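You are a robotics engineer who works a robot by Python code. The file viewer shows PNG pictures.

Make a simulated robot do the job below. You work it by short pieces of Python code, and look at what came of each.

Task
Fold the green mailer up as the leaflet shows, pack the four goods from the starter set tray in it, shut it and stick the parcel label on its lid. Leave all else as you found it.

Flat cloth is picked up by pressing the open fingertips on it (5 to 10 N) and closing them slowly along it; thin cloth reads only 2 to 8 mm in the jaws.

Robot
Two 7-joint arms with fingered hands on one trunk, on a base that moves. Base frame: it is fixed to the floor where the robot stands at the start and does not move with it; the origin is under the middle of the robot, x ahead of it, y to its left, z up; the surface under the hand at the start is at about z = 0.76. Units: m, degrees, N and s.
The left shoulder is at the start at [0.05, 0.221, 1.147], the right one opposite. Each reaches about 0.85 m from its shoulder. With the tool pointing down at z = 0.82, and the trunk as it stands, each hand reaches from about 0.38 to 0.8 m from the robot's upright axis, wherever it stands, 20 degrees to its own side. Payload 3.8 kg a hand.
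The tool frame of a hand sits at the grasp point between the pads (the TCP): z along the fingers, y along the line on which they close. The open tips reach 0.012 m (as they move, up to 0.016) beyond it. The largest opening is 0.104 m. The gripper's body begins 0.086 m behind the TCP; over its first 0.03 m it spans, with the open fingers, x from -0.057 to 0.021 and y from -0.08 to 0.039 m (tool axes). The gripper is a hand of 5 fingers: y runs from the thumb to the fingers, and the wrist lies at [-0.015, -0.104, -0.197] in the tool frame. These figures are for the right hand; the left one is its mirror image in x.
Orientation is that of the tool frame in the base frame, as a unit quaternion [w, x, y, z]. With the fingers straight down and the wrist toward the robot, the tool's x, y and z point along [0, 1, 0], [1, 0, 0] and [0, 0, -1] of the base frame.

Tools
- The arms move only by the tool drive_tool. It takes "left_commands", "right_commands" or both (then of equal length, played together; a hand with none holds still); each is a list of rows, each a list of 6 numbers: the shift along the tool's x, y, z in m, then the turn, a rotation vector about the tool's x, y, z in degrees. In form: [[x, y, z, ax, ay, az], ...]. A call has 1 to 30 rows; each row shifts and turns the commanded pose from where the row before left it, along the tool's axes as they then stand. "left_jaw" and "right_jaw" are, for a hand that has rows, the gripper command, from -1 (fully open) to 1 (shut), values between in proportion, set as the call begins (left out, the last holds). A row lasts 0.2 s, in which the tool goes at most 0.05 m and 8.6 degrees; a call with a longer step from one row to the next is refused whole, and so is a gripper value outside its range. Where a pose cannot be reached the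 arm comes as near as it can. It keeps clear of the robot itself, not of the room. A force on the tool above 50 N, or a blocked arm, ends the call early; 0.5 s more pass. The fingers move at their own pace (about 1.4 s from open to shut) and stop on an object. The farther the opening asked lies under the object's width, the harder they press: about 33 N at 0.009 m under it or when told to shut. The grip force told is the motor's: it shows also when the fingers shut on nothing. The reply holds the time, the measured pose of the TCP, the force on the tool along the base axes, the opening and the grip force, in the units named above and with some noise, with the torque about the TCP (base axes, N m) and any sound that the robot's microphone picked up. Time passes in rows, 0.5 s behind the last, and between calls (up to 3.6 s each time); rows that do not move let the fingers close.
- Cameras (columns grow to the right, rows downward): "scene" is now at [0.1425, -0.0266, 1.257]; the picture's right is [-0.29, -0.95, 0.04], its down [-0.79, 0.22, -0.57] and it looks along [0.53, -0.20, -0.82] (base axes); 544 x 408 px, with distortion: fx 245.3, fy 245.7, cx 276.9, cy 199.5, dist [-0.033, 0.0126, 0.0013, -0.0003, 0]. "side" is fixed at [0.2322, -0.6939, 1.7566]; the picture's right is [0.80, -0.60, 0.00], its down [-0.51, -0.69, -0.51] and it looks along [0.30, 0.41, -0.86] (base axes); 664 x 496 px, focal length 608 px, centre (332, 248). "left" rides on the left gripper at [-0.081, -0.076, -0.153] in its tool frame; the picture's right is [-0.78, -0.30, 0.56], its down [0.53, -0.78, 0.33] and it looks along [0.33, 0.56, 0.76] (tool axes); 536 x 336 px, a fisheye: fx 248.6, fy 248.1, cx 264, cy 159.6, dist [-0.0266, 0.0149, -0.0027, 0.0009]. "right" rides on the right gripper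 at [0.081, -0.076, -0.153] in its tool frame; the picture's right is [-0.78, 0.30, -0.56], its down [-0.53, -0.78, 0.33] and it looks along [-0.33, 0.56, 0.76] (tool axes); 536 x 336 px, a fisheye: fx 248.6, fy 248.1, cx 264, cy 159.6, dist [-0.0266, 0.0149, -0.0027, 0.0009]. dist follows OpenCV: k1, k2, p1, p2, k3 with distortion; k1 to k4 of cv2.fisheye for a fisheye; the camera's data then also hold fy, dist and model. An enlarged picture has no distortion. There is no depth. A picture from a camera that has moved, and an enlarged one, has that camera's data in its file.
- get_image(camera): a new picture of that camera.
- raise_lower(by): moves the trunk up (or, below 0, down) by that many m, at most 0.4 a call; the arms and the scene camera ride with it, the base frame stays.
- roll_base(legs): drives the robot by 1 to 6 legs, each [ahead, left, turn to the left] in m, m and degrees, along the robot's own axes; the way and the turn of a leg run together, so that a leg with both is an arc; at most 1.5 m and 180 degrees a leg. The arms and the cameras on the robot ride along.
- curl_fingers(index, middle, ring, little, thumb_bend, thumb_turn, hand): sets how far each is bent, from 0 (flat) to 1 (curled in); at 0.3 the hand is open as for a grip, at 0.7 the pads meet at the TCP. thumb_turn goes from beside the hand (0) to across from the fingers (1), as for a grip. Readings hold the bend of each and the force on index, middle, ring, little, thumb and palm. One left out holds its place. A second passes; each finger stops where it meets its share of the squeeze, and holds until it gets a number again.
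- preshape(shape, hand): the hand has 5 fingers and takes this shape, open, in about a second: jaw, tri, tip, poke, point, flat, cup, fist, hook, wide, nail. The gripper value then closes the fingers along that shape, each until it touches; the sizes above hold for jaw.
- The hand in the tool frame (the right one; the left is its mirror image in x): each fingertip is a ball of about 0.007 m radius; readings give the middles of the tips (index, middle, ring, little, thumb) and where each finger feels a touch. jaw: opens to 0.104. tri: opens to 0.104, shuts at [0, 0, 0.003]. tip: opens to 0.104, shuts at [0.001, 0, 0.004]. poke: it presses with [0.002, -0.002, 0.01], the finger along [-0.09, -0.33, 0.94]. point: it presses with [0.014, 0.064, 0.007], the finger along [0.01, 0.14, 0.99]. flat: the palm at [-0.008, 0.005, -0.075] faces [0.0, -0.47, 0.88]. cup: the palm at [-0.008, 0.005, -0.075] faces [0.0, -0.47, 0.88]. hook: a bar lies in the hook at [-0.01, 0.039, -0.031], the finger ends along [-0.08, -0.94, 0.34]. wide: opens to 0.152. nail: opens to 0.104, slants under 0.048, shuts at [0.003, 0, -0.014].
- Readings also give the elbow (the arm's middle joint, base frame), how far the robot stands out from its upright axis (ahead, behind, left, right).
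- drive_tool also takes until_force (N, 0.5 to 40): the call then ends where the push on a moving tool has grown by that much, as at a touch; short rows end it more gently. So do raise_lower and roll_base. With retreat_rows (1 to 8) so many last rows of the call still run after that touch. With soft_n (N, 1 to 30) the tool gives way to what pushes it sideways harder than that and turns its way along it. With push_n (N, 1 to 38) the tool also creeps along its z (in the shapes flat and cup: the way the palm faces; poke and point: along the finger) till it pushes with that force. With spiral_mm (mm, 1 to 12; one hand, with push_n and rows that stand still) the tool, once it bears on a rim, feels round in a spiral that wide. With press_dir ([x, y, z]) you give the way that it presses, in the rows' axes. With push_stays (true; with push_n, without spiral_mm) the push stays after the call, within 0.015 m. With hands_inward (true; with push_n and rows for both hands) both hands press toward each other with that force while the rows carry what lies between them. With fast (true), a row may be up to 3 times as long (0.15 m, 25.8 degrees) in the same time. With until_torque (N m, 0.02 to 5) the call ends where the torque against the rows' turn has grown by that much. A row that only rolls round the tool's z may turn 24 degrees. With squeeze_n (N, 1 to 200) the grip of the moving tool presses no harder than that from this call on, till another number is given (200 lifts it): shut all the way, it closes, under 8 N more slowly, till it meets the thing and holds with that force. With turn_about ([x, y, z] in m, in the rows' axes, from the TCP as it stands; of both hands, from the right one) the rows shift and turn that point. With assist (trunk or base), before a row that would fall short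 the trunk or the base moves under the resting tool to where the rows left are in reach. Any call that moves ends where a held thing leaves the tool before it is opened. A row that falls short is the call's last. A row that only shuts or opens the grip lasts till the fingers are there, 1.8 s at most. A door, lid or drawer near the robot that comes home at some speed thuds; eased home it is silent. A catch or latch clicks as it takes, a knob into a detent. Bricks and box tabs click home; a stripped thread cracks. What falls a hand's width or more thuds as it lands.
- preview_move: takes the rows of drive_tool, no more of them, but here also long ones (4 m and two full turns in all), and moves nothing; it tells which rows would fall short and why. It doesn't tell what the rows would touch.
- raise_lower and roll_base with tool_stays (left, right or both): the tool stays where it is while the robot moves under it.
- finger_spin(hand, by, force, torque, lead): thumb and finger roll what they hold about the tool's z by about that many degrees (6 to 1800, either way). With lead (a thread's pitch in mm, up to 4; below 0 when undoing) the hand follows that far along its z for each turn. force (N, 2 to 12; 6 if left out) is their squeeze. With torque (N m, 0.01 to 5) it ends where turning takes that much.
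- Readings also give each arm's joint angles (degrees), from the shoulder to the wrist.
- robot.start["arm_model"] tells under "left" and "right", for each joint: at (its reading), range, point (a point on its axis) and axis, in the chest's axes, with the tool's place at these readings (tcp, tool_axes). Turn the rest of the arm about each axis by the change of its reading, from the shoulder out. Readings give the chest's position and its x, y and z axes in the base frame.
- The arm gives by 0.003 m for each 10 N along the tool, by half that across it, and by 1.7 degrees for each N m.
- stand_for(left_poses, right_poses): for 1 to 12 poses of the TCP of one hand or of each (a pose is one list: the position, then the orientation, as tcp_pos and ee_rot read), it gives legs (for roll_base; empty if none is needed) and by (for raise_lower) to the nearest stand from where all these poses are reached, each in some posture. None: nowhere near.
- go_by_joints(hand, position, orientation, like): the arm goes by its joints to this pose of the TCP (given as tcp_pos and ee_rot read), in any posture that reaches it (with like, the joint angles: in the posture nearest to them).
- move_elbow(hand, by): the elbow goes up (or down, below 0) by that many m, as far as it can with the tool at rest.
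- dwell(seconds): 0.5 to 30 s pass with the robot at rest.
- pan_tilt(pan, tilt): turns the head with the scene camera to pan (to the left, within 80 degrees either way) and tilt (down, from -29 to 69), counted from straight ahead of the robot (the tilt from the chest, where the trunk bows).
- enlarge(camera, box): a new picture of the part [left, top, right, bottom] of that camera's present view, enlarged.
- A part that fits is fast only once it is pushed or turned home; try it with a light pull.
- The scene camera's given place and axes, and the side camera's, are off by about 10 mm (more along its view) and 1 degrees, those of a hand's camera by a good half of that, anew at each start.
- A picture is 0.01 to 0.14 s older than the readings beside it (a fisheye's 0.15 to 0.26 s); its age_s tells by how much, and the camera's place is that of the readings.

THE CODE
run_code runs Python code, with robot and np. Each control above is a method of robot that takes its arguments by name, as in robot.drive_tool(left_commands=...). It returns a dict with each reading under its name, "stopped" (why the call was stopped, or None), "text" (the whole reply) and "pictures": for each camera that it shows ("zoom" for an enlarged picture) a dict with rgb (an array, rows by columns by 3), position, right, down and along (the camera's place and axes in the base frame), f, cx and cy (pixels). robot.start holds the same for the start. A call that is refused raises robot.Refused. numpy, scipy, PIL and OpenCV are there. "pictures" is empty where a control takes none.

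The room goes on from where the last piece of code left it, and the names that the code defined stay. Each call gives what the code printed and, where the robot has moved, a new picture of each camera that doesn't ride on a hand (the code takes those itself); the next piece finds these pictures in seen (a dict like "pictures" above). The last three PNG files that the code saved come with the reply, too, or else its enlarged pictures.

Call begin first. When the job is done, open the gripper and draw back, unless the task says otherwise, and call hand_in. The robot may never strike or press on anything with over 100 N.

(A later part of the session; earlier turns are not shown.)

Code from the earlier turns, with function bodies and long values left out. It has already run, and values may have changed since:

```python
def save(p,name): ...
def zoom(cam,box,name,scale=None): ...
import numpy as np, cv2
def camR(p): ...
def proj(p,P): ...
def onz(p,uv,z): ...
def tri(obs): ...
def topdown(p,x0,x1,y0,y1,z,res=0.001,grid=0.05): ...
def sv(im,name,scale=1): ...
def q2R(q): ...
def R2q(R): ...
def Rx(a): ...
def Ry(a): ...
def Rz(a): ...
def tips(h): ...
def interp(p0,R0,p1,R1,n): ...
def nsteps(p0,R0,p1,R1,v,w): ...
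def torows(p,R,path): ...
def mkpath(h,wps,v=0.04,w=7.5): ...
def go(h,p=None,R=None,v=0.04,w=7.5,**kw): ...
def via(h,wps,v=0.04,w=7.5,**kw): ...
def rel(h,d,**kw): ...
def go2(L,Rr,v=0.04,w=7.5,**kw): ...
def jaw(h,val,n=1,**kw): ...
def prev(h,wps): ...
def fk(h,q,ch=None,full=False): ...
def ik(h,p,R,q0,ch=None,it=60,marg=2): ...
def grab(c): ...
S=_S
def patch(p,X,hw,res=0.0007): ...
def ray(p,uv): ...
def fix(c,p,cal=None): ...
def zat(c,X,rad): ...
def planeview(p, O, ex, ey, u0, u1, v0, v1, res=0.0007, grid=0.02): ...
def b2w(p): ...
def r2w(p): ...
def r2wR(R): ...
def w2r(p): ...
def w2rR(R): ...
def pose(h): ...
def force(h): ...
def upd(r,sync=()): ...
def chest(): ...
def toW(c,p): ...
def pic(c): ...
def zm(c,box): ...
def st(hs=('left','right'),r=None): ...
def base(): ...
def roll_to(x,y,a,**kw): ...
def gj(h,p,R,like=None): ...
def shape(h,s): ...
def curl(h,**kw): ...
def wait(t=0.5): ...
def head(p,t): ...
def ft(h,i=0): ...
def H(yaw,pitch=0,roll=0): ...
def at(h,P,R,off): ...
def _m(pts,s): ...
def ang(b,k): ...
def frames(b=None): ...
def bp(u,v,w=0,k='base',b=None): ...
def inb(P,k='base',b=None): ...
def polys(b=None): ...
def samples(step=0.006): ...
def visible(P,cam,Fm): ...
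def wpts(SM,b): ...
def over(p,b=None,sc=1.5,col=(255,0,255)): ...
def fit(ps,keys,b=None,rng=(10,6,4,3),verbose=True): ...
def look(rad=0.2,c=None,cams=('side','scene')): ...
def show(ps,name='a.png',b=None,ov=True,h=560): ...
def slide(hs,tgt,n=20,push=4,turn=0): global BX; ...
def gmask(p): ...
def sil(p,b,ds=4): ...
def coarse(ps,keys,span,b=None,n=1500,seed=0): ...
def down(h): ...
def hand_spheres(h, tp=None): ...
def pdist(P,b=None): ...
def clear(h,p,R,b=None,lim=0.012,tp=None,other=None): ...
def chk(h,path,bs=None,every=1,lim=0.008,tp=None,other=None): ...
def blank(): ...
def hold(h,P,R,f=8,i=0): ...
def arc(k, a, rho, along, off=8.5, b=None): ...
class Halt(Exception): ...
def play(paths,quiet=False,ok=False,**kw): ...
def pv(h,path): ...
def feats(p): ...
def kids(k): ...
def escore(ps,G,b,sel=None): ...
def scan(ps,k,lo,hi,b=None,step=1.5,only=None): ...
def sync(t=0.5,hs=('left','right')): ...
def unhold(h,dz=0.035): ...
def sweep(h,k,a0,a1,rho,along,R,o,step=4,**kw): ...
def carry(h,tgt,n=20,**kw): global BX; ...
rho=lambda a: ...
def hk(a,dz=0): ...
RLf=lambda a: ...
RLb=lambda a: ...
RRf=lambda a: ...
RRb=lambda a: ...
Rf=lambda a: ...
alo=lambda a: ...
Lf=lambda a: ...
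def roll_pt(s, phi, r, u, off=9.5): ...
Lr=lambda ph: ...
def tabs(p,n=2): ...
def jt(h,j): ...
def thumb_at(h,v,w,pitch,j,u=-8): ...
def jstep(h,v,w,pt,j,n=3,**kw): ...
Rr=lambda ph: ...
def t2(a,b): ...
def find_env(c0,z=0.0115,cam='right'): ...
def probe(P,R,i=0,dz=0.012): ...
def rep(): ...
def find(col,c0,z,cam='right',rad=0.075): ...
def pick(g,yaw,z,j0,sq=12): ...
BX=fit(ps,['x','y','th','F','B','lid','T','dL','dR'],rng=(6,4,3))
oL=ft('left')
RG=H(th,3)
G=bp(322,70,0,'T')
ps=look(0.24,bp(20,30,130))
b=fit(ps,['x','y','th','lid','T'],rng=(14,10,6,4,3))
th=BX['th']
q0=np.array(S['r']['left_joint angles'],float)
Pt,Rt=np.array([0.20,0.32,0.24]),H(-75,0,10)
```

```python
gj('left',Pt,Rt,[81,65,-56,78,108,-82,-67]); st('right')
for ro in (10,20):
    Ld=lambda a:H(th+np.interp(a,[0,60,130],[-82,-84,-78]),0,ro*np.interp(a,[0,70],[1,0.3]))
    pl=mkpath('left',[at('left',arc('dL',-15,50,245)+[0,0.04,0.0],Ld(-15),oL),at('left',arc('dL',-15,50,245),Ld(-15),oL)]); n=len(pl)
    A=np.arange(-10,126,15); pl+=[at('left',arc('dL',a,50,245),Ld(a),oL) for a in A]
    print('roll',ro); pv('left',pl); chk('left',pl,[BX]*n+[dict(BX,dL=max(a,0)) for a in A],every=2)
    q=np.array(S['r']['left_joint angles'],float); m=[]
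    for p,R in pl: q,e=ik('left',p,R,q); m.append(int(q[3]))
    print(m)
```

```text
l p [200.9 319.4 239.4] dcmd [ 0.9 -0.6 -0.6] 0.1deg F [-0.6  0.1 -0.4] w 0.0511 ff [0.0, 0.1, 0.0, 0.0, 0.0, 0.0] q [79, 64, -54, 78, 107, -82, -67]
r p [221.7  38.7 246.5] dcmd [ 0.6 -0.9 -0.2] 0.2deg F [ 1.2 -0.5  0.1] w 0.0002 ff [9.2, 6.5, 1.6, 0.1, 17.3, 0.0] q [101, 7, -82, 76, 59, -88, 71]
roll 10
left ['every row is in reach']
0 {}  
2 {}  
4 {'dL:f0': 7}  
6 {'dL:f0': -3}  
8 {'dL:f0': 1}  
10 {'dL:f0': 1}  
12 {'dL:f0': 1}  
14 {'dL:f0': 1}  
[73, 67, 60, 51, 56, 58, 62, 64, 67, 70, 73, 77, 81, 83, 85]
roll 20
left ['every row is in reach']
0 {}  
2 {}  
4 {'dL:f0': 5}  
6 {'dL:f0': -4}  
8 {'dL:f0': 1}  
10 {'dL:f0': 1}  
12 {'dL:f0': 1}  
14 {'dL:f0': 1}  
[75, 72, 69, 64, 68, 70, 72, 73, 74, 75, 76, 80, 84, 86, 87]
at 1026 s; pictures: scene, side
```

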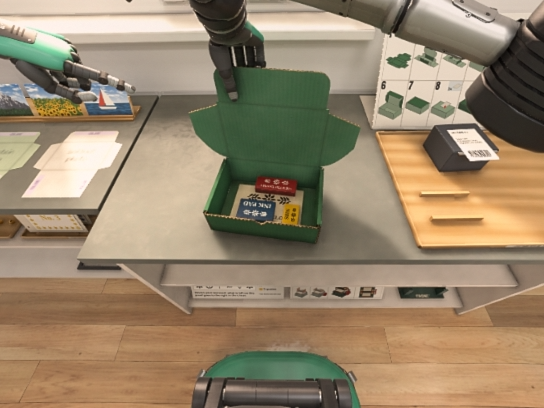

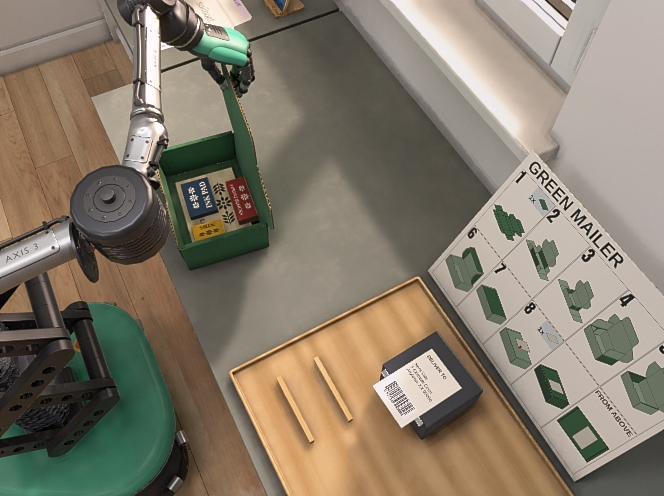

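```python
ro=10
Ld=lambda a:H(th+np.interp(a,[0,60,130],[-83,-84,-78]),0,ro*np.interp(a,[0,70],[1,0.3]))
via('left',[at('left',arc('dL',-15,50,245)+[0,0.04,0.0],Ld(-15),oL),at('left',arc('dL',-15,50,245),Ld(-15),oL)],v=0.03)
sweep('left','dL',-15,45,50,245,Ld,oL); st('right')
ps=look(0.24,bp(20,30,130)); b=fit(ps,['x','y','th','lid','T'],dict(BX,dL=40),rng=(14,10,6,4,3)); b=scan(ps,'dL',0,80,b); print(b['dL']); show(ps,'a.png',b,h=600)
print(inb(tips('left')[0],'dL',b))
```

```text
l p [269.6 215.  144.7] dcmd [-0.3 -0.7 -1.7] 0.3deg F [ 0.3 -0.4 -1.2] w 0.0511 ff [0.0, 0.0, 0.0, 0.0, 0.0, 0.0] q [78, 39, -57, 56, 101, -82, -84]
l p [219.9 217.2 144.3] dcmd [ 1.3 -0.2 -1.4] 0.5deg F [ 1.7  1.9 -0.5] w 0.0501 ff [2.9, 0.1, 0.0, 0.0, 0.1, 0.0] q [75, 48, -58, 70, 104, -83, -77]
r p [221.2  38.2 246.1] dcmd [ 0.2 -1.4 -0.6] 0.4deg F [-2.7 -1.2 -0.9] w 0.0002 ff [6.1, 5.5, 3.3, 2.4, 19.7, 0.0] q [101, 8, -82, 77, 59, -87, 71]
fit {'x': 0.1146, 'y': -0.0271, 'th': -1.9, 'lid': -2.8, 'T': -0.0} med 0.68
19.5
[239.8 151.4 -11.3]
at 1032 s; pictures: scene, side, a.png
```

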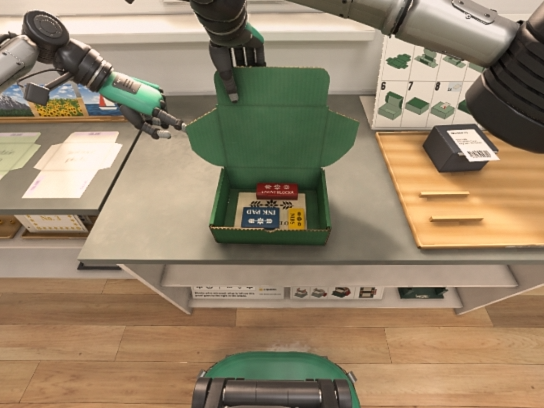

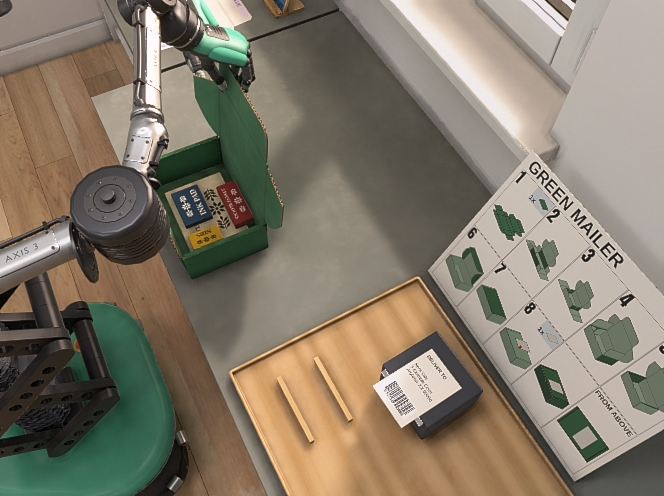

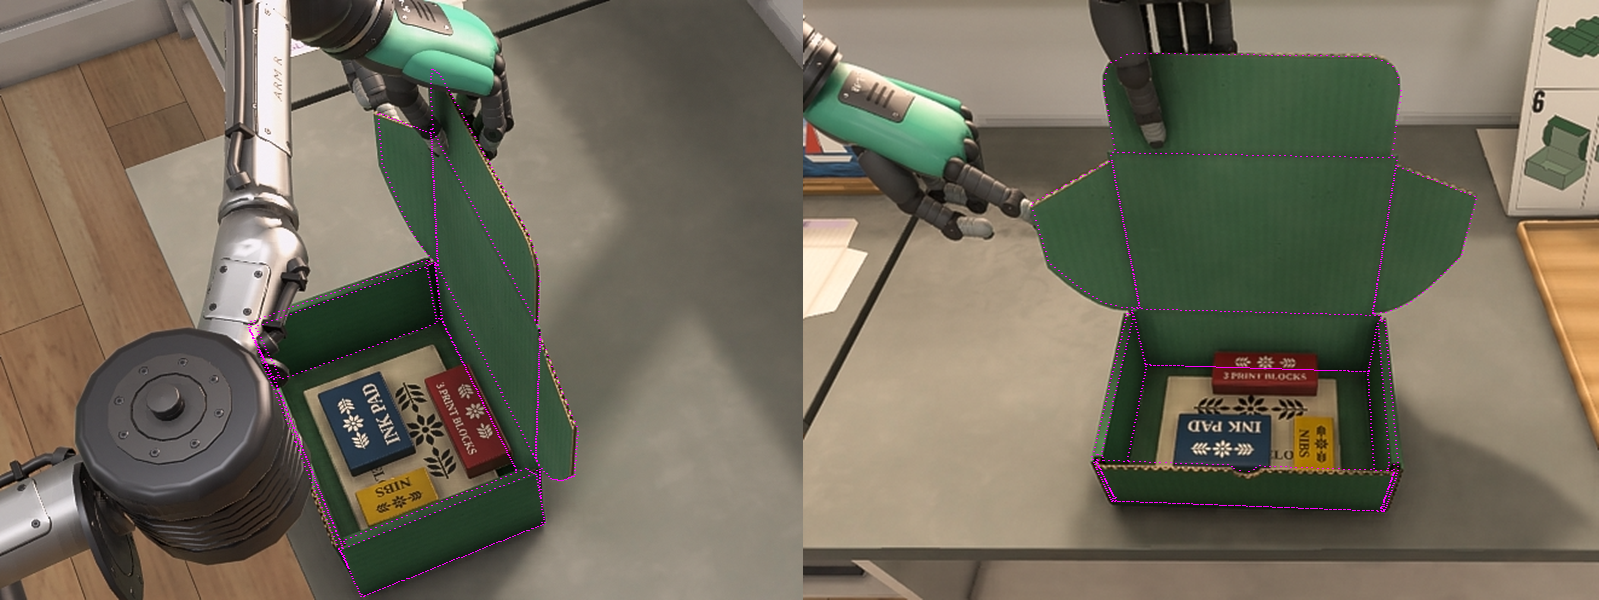

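```python
def refit(k,lo,hi,c=(20,30,130),keys=('x','y','th','lid','T'),b0=None):
    ps=look(0.24,bp(*c)); b=scan(ps,k,lo,hi,b0 or BX); b=fit(ps,list(keys),b,rng=(14,10,6,4,3),verbose=False); b=scan(ps,k,lo,hi,b); b=fit(ps,list(keys)+[k],b,rng=(4,3)); return ps,b
BX.update(b); th=BX['th']
sweep('left','dL',26,60,47,243,Ld,oL); st('right')
ps,b=refit('dL',20,80); show(ps,'a.png',b,h=600); print(inb(tips('left')[0],'dL',b))
```

```text
l p [183.8 206.8 145.3] dcmd [ 0.4  0.7 -1.5] 0.1deg F [ 1.2  1.4 -1.3] w 0.0533 ff [2.0, 0.1, 0.1, 0.0, 0.1, 0.0] q [70, 55, -57, 83, 105, -78, -66]
r p [221.5  38.3 246.2] dcmd [ 0.5 -1.3 -0.5] 0.4deg F [-0.8 -3.   0.5] w 0.0002 ff [6.5, 6.0, 2.4, 2.4, 17.9, 0.0] q [101, 8, -82, 77, 59, -87, 71]
fit {'x': 0.1172, 'y': -0.0231, 'th': -4.7, 'lid': -1.3, 'T': 0.9, 'dL': 71.8} med 0.80
[242.2 163.2  -9.4]
at 1035 s; pictures: scene, side, a.png
```

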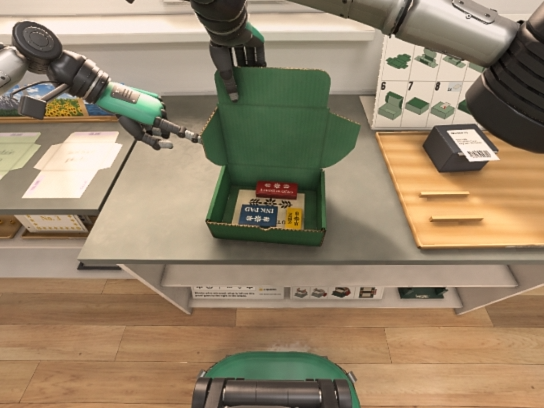

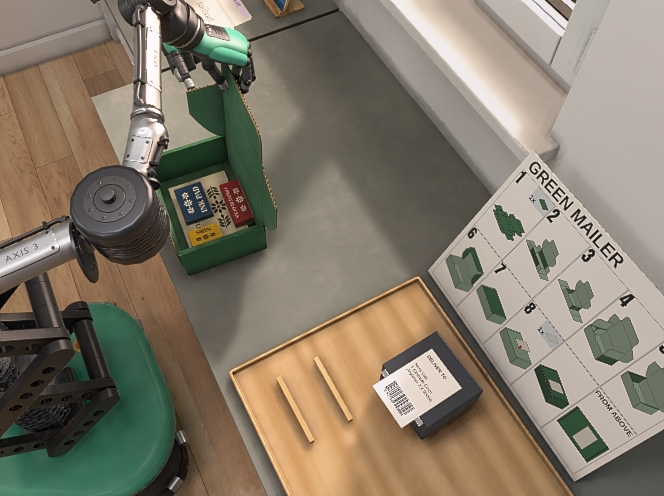

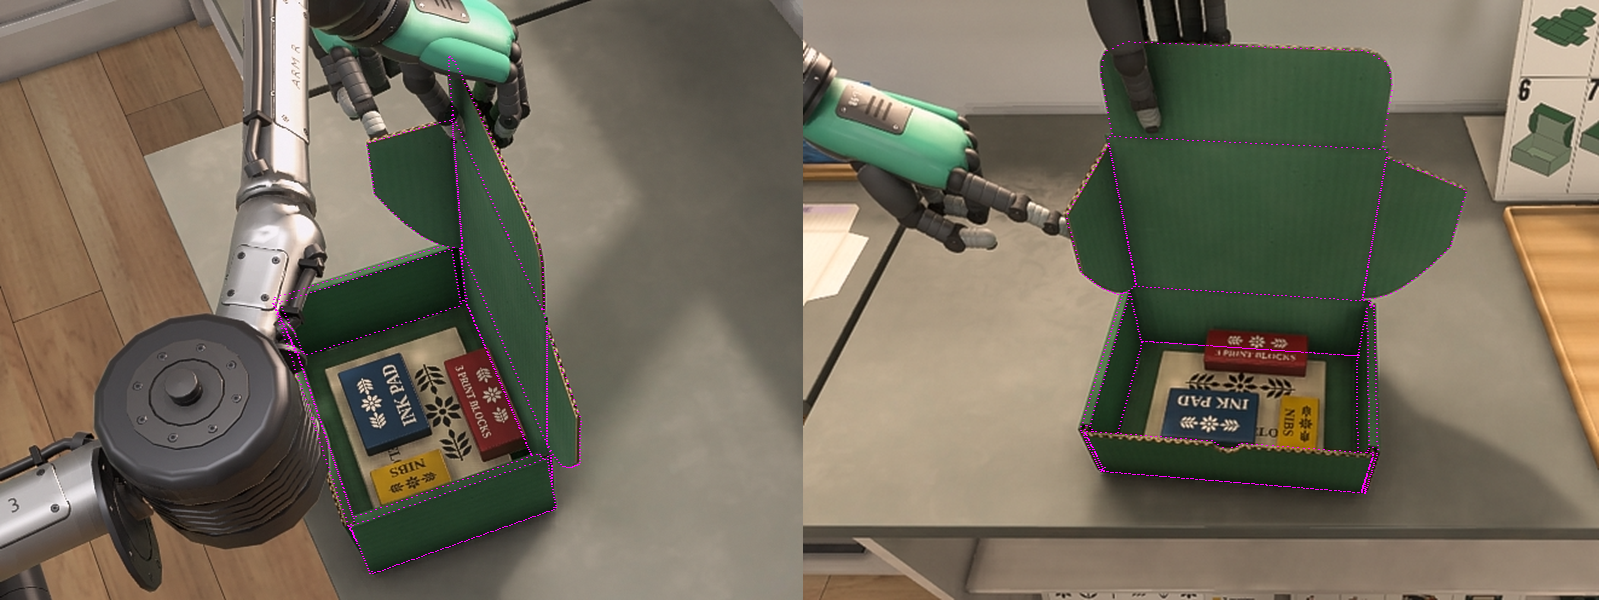

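```python
BX.update(b); th=BX['th']
sweep('left','dL',73,98,lambda a:np.interp(a,[73,98],[55,47]),243,Ld,oL); st('right')
ps,b=refit('dL',80,125); show(ps,'a.png',b,h=600); print(inb(tips('left')[0],'dL',b))
```

```text
l p [175.2 178.1 146.7] dcmd [ 0.1 -1.1 -0.2] 0.2deg F [ 1.2  2.7 -0.1] w 0.0463 ff [1.6, 0.1, 0.0, 0.1, 0.0, 0.0] q [70, 54, -57, 87, 103, -76, -61]
r p [221.6  38.5 246.5] dcmd [ 0.6 -1.1 -0.2] 0.3deg F [-0.8 -1.7 -0.4] w 0.0002 ff [6.9, 6.1, 2.1, 1.0, 16.3, 0.0] q [101, 8, -83, 77, 59, -87, 71]
fit {'x': 0.1236, 'y': -0.0203, 'th': -6.6, 'lid': 2.3, 'T': -0.8, 'dL': 106.2} med 0.78
[240.  162.7 -18.1]
at 1038 s; pictures: scene, side, a.png
```

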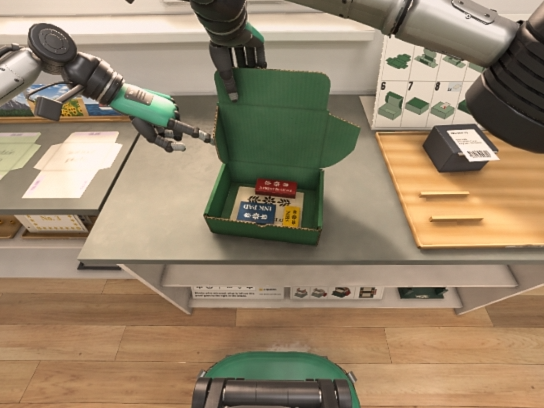

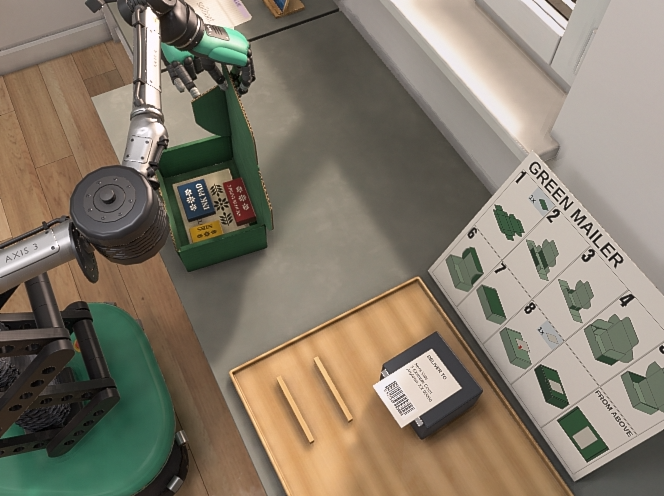

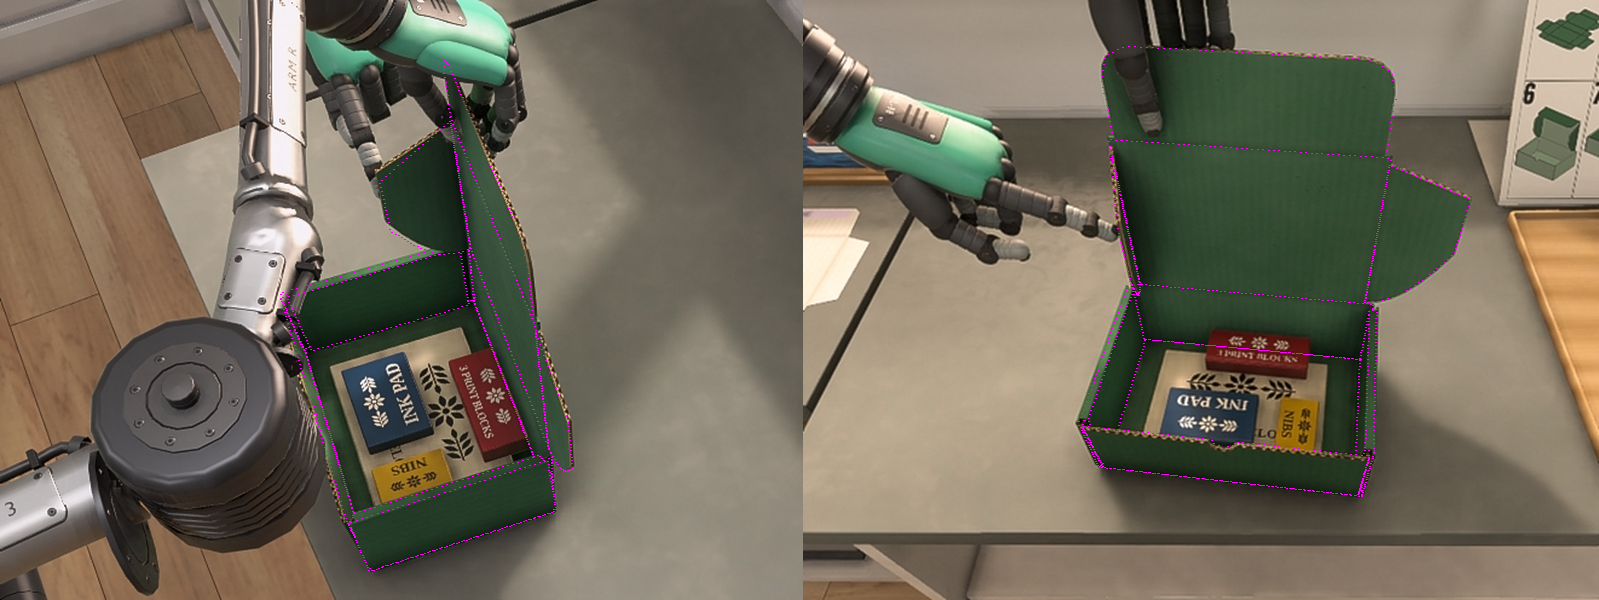

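```python
BX.update(b); th=BX['th']
pc,Rc=S['cmd']['left']; tipc=pc+Rc@oL; q_=inb(tipc,'dL',dict(BX,dL=0)); dv,dw=q_[1]-107,q_[2]
rr=np.hypot(dv,dw); a_=np.degrees(np.arctan2(dw,dv))+np.degrees(np.arcsin(8.5/rr)); print(q_,rr,a_,ft('left'))
sweep('left','dL',a_,122,lambda a:np.interp(a,[a_,122],[np.sqrt(rr**2-72),50]),243,Ld,oL); st('right')
ps,b=refit('dL',100,145); show(ps,'a.png',b,h=600); print(inb(tips('left')[0],'dL',b))
sweep('left','dL',122,62,52,243,Ld,oL,step=6)
ps,b=refit('dL',60,110,b0=b); show(ps,'b.png',b,h=600); print(inb(tips('left')[0],'dL',b))
```

```text
[245.5 106.7  51.5] 51.50087377899524 99.83364985387958 [-0.0194  0.0919 -0.021 ]
l p [178.2 159.  142.6] dcmd [ 1.2 -0.8 -1.7] 0.4deg F [-1.   1.9 -0.7] w 0.0594 ff [2.1, 0.0, 0.0, 0.1, 0.1, 0.1] q [70, 52, -57, 87, 102, -76, -59]
r p [221.9  38.3 246.6] dcmd [ 0.9 -1.4 -0.1] 0.2deg F [ 1.3 -1.5  0.7] w 0.0002 ff [8.2, 7.1, 1.3, 1.0, 16.2, 0.1] q [101, 8, -83, 76, 59, -87, 71]
fit {'x': 0.1254, 'y': -0.0192, 'th': -7.6, 'lid': 2.6, 'T': 1.5, 'dL': 131.0} med 0.57
[252.6 164.3 -12.1]
l p [197.6 210.7 144.1] dcmd [ 0.8  1.4 -0.2] 0.4deg F [-0.6 -0.2  0.2] w 0.051 ff [0.0, 0.1, 0.1, 0.0, 0.0, 0.0] q [73, 51, -58, 76, 106, -82, -72]
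fit {'x': 0.1258, 'y': -0.0178, 'th': -8.5, 'lid': 2.9, 'T': 2.3, 'dL': 82.6} med 0.77
[243.1 156.3 -26.6]
at 1044 s; pictures: scene, side, a.png, b.png
```

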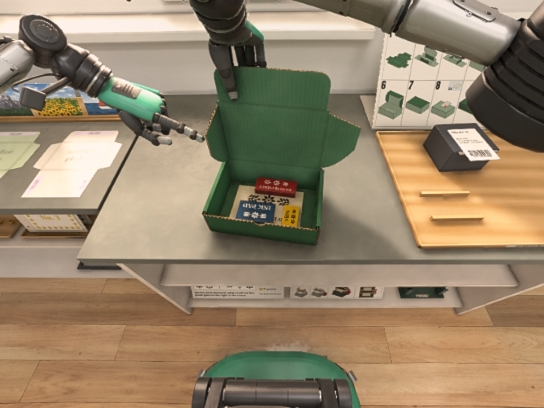

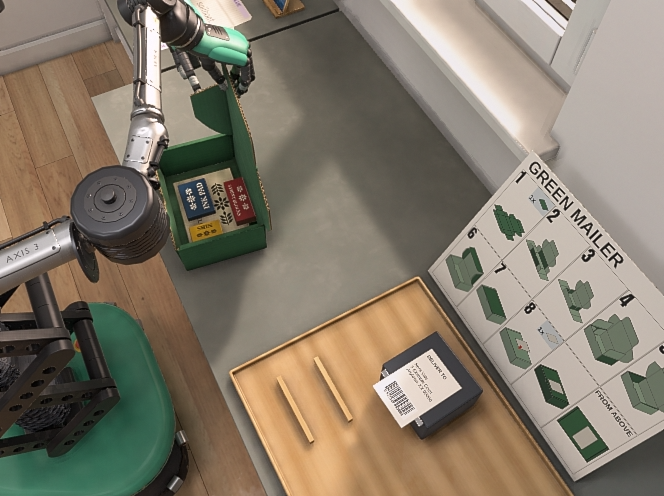

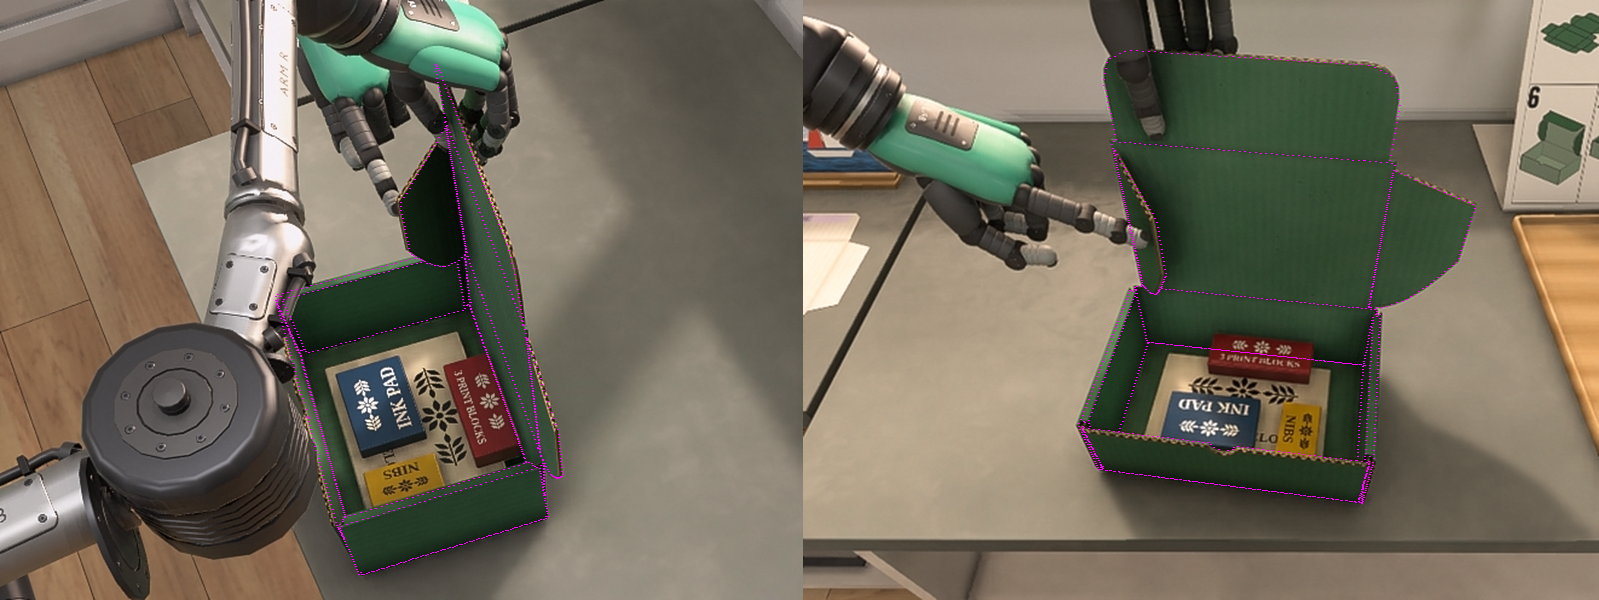

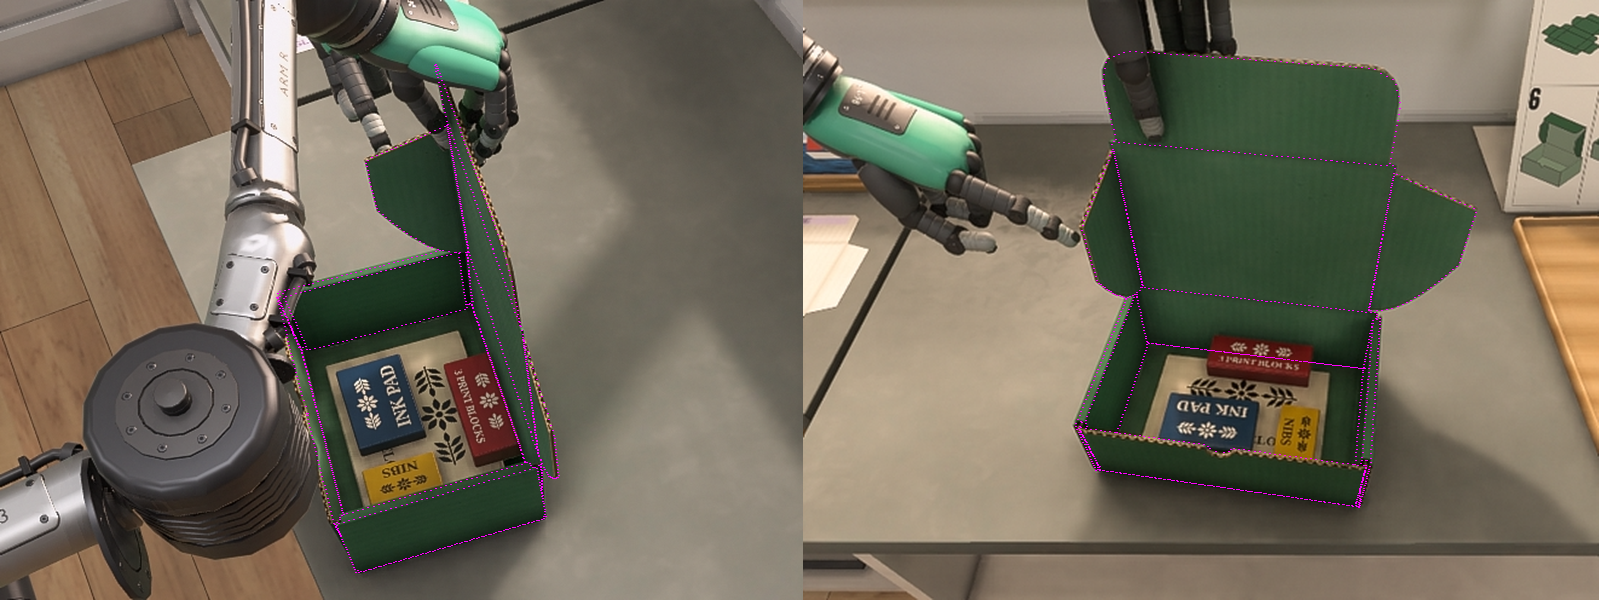

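```python
BX.update(b); th=BX['th']
sweep('left','dL',66,133,48,243,Ld,oL,step=5); st('right')
ps,b=refit('dL',115,155); show(ps,'a.png',b,h=500); print(inb(tips('left')[0],'dL',b))
sweep('left','dL',133,66,50,243,Ld,oL,step=6)
ps,b=refit('dL',70,115,b0=b); show(ps,'b.png',b,h=600); print(inb(tips('left')[0],'dL',b))
```

```text
l p [186.9 154.4 143.4] dcmd [-1.1  1.7 -0.3] 0.5deg F [-2.1  1.1 -1. ] w 0.0515 ff [2.6, 0.0, 0.0, 0.1, 0.0, 0.0] q [72, 49, -58, 84, 102, -77, -60]
r p [222.1  38.1 246.8] dcmd [ 1.  -1.5  0.1] 0.3deg F [ 1.2 -1.4  0.2] w 0.0002 ff [8.7, 7.3, 0.8, 1.0, 15.9, 0.0] q [101, 8, -82, 76, 59, -88, 71]
fit {'x': 0.1306, 'y': -0.0163, 'th': -9.8, 'lid': 4.8, 'T': 1.9, 'dL': 137.9} med 0.68
[243.7 154.9 -14. ]
l p [204.2 206.1 142.8] dcmd [-0.   0.4 -1. ] 0.2deg F [-0.5 -0.6  0.7] w 0.0506 ff [0.0, 0.0, 0.0, 0.1, 0.0, 0.1] q [73, 48, -58, 73, 105, -84, -74]
fit {'x': 0.1308, 'y': -0.0157, 'th': -10.0, 'lid': 4.1, 'T': 4.8, 'dL': 93.3} med 0.78
[242.9 153.2 -30.6]
at 1051 s; pictures: scene, side, a.png, b.png
```

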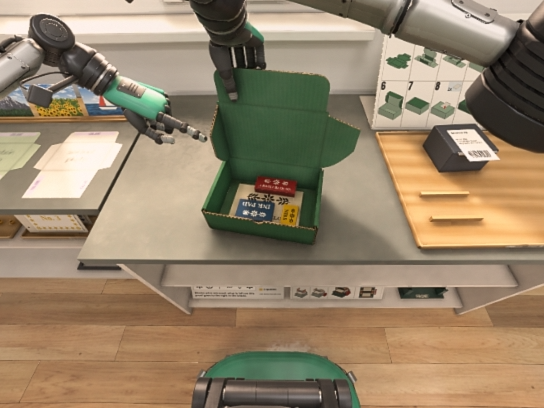

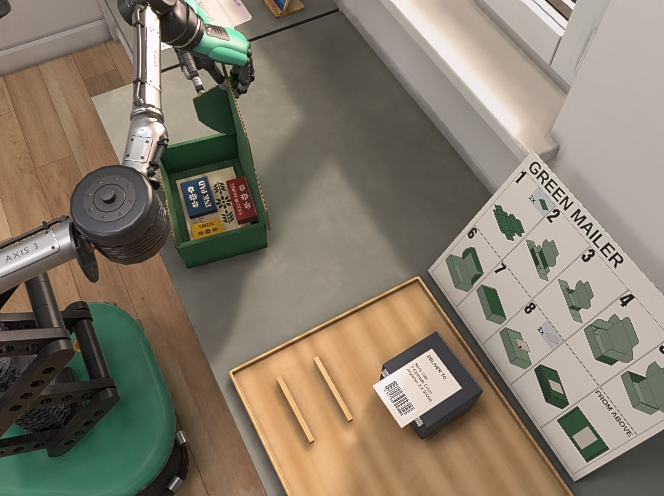

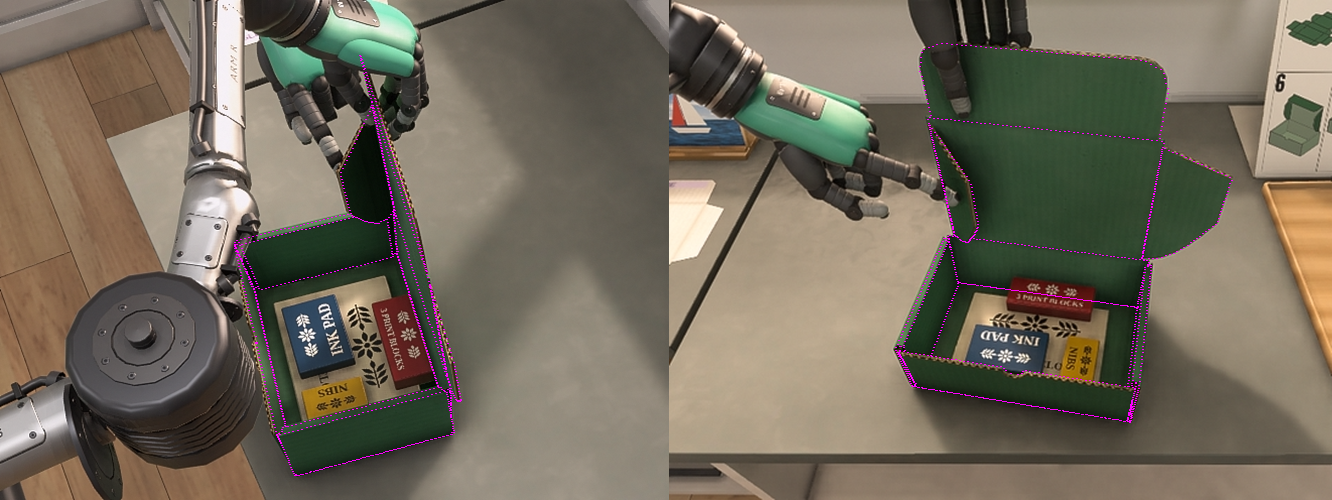

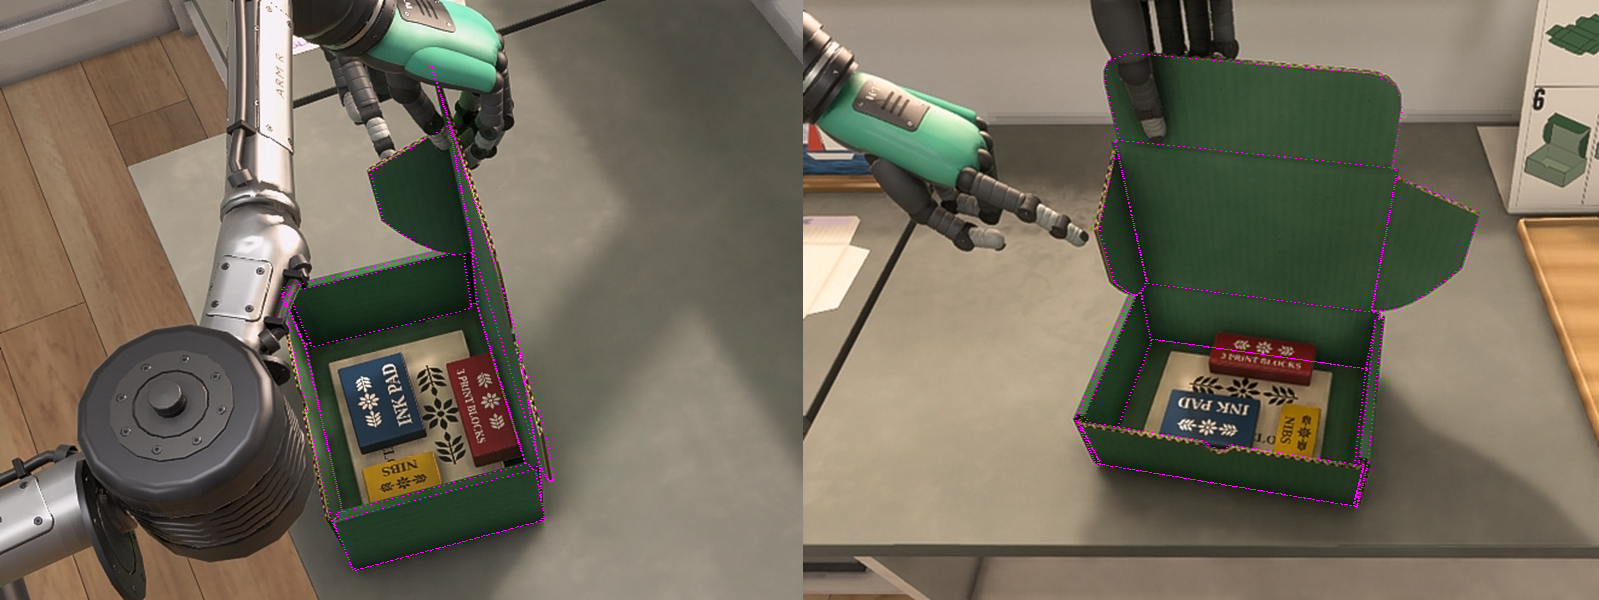

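```python
BX.update(b)
go('left',(0.10,0.33,0.26),H(-45),quiet=True)
jaw('right',0.1,5,quiet=True)
via('right',[(G+[0,0,0.085],RG),((0.17,-0.15,0.35),H(15)),((0.12,-0.33,0.28),H(45))])
shape('left','jaw'); jaw('left',0.1,3,quiet=True)
shape('right','point'); curl('right',index=0); oR=ft('right'); print(oR)
ps,b=refit('dL',70,115,c=(20,0,130)); show(ps,'a.png',b,h=600); st()
```

```text
r p [ 122.1 -329.3  280.7] dcmd [2.1 0.7 0.7] 0.4deg F [ 0.1 -0.4 -0.4] w 0.0448 ff [0.0, 0.1, 0.0, 0.0, 0.1, 0.0] q [84, 80, -59, 109, 104, -71, -16]
[ 0.0111  0.0906 -0.0184]
fit {'x': 0.1301, 'y': -0.0153, 'th': -10.4, 'lid': 3.7, 'T': 5.2, 'dL': 93.4} med 0.68
l p [ 98.1 330.9 260. ] dcmd [-1.9  0.9  0. ] 0.3deg F [-0.2 -0.7 -0.2] w 0.046 ff [0.1, 0.0, 0.0, 0.0, 0.0, 0.1] q [67, 90, -48, 106, 111, -68, -30]
r p [ 122.4 -329.6  280.8] dcmd [2.4 0.4 0.8] 0.3deg F [-0.4  0.2 -0.1] w 0.0463 ff [0.0, 0.0, 0.0, 0.0, 0.0, 0.1] q [84, 80, -59, 109, 103, -71, -16]
at 1064 s; pictures: scene, side, a.png
```

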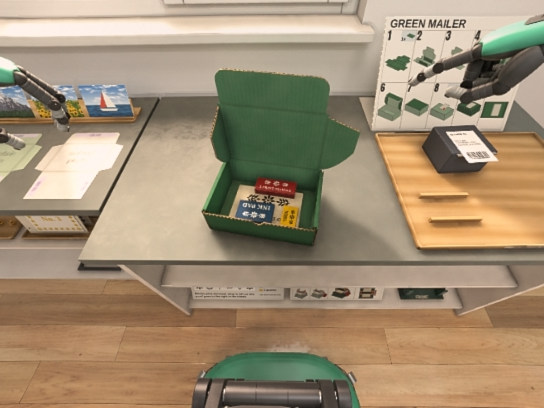

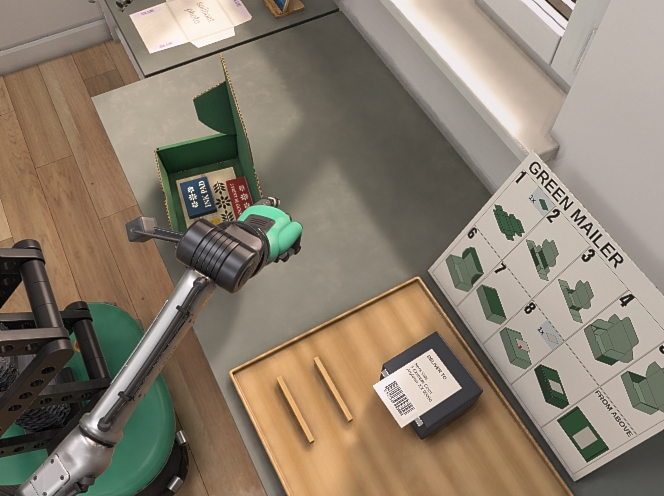

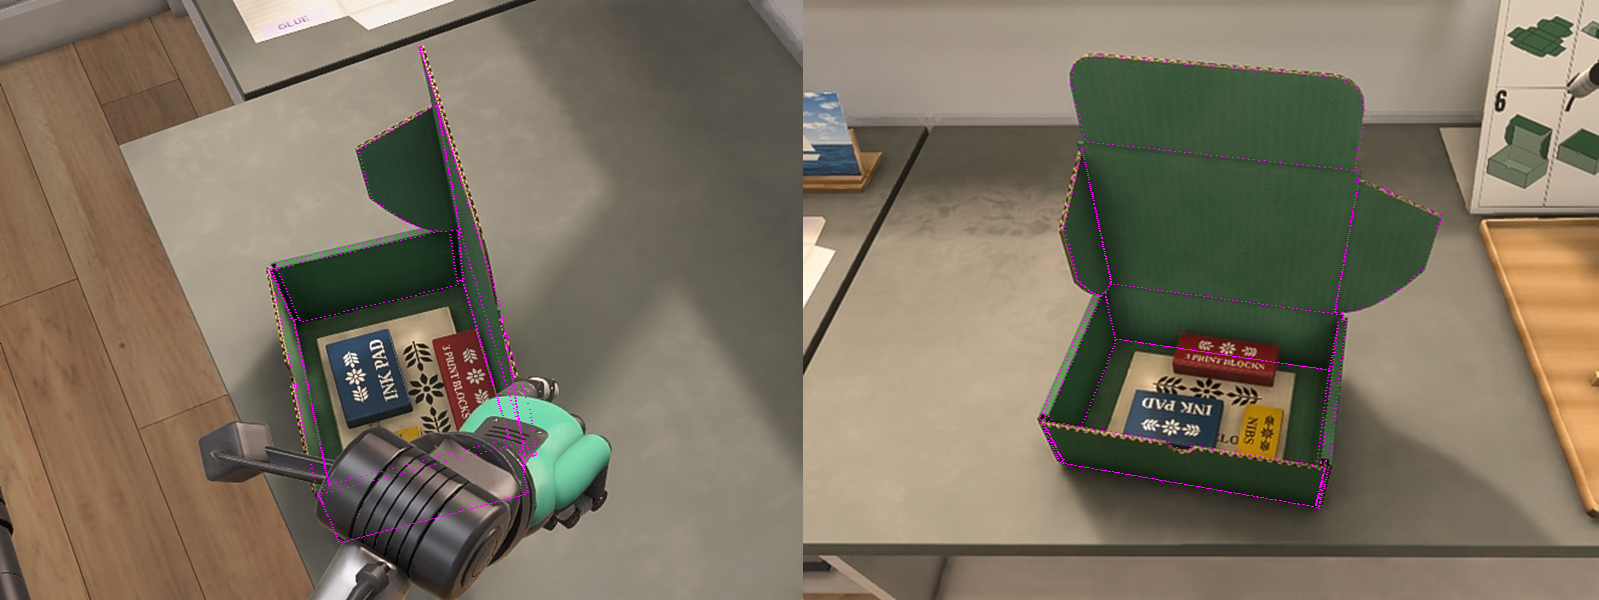

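```python
BX.update(b); th=BX['th']; wait(1.0); oR=ft('right'); print(oR)
G=bp(322,-70,0,'T'); RG=H(th,-3); print(G)
pl=mkpath('left',[((0.15,0.15,0.35),H(-20)),(G+[0,0,0.085],RG),(G,RG)]); chk('left',pl,every=3); pv('left',pl)
Rd=lambda a:H(th+np.interp(a,[0,60,130],[85,84,78]),0,-6*np.interp(a,[0,70],[1,0.3]))
pr=mkpath('right',[at('right',arc('dR',-15,50,245)+[0,-0.05,0.03],Rd(-15),oR),at('right',arc('dR',-15,50,245),Rd(-15),oR)]); n=len(pr)
A=np.arange(-10,140,15); pr+=[at('right',arc('dR',a,50,245),Rd(a),oR) for a in A]
print(pr[n-1][0],pr[n-1][0]+pr[n-1][1]@[-0.015,-0.104,-0.197]); pv('right',pr); chk('right',pr,[BX]*n+[dict(BX,dR=max(a,0)) for a in A],every=2,other=(G,RG))
```

```text
[ 0.0121  0.0962 -0.0248]
[ 0.1978 -0.0989  0.2467]
0 {}  
3 {}  
6 {}  
9 {}  
12 {}  
15 {}  
left ['every row is in reach']
[ 0.1934 -0.2813  0.1462] [ 0.1604 -0.38    0.3437]
right ['every row is in reach']
0 {}  
2 {}  
4 {}  
6 {}  
8 {'dR:f0': -1}  
10 {'dR:f0': 0}  
12 {'dR:f0': 0}  
14 {'dR:f0': 0}  
16 {'dR:f0': 0}
at 1065 s; pictures: scene, side
```

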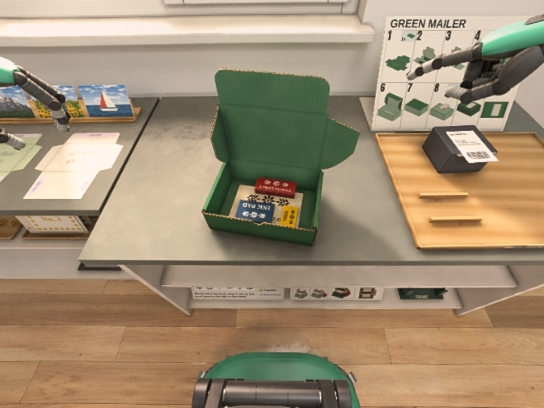

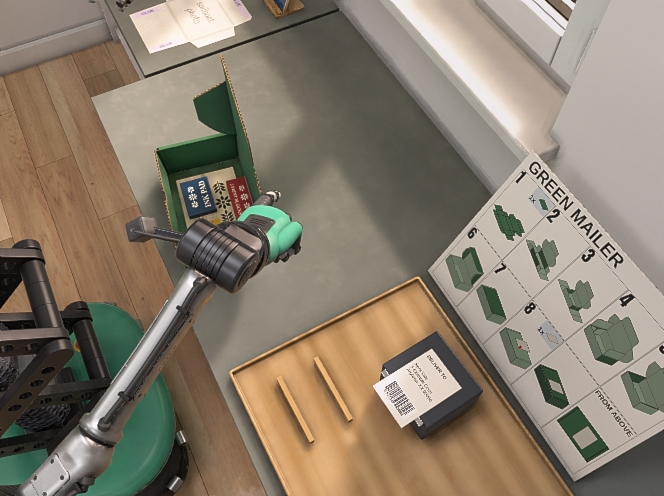

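```python
via('left',[((0.15,0.15,0.35),H(-20)),(G+[0,0,0.085],RG)])
print(inb(tips('left'),'T'))
go('left',G,RG,v=0.02)
jaw('left',0.7,4,quiet=True)
jaw('left',1,5,squeeze_n=20); wait(2.5)
print(inb(tips('left'),'T'))
ps,b=refit('dR',-10,10,c=(20,-20,130)); show(ps,'a.png',b,h=600)
```

```text
l p [197.6 -99.3 331.1] dcmd [-0.2 -0.4 -0.6] 0.2deg F [ 0.2  0.7 -0.1] w 0.0462 ff [0.0, 0.0, 0.1, 0.0, 0.0, 0.1] q [99, 12, -68, 88, 54, -92, 57]
[[401.2 -76.3 -37.6]
 [401.8 -59.6 -37.6]
 [405.7 -43.4 -38.3]
 [417.4 -28.4 -40.4]
 [403.4 -70.9  24.5]]
l p [198.1 -98.4 245.8] dcmd [ 0.4  0.5 -0.9] 0.2deg F [ 0.1 -0.3 -0.5] w 0.0462 ff [0.0, 0.0, 0.1, 0.0, 0.0, 0.0] q [91, 16, -74, 93, 48, -86, 61]
l p [198.2 -98.  245.7] dcmd [ 0.4  0.9 -1. ] 0.2deg F [-0.4  1.2 -0.7] w 0.0 ff [9.9, 5.7, 1.7, 2.0, 19.1, 0.0] q [91, 16, -73, 93, 48, -86, 61]
[[316.8 -76.1  -6.1]
 [316.8 -59.8  -5.2]
 [320.4 -42.8  -4.4]
 [331.9 -27.4  -3.7]
 [318.  -70.4   7.1]]
fit {'x': 0.1254, 'y': -0.0207, 'th': -6.2, 'lid': 4.2, 'T': 4.3, 'dR': 8.5} med 0.72
at 1076 s; pictures: scene, side, a.png
```

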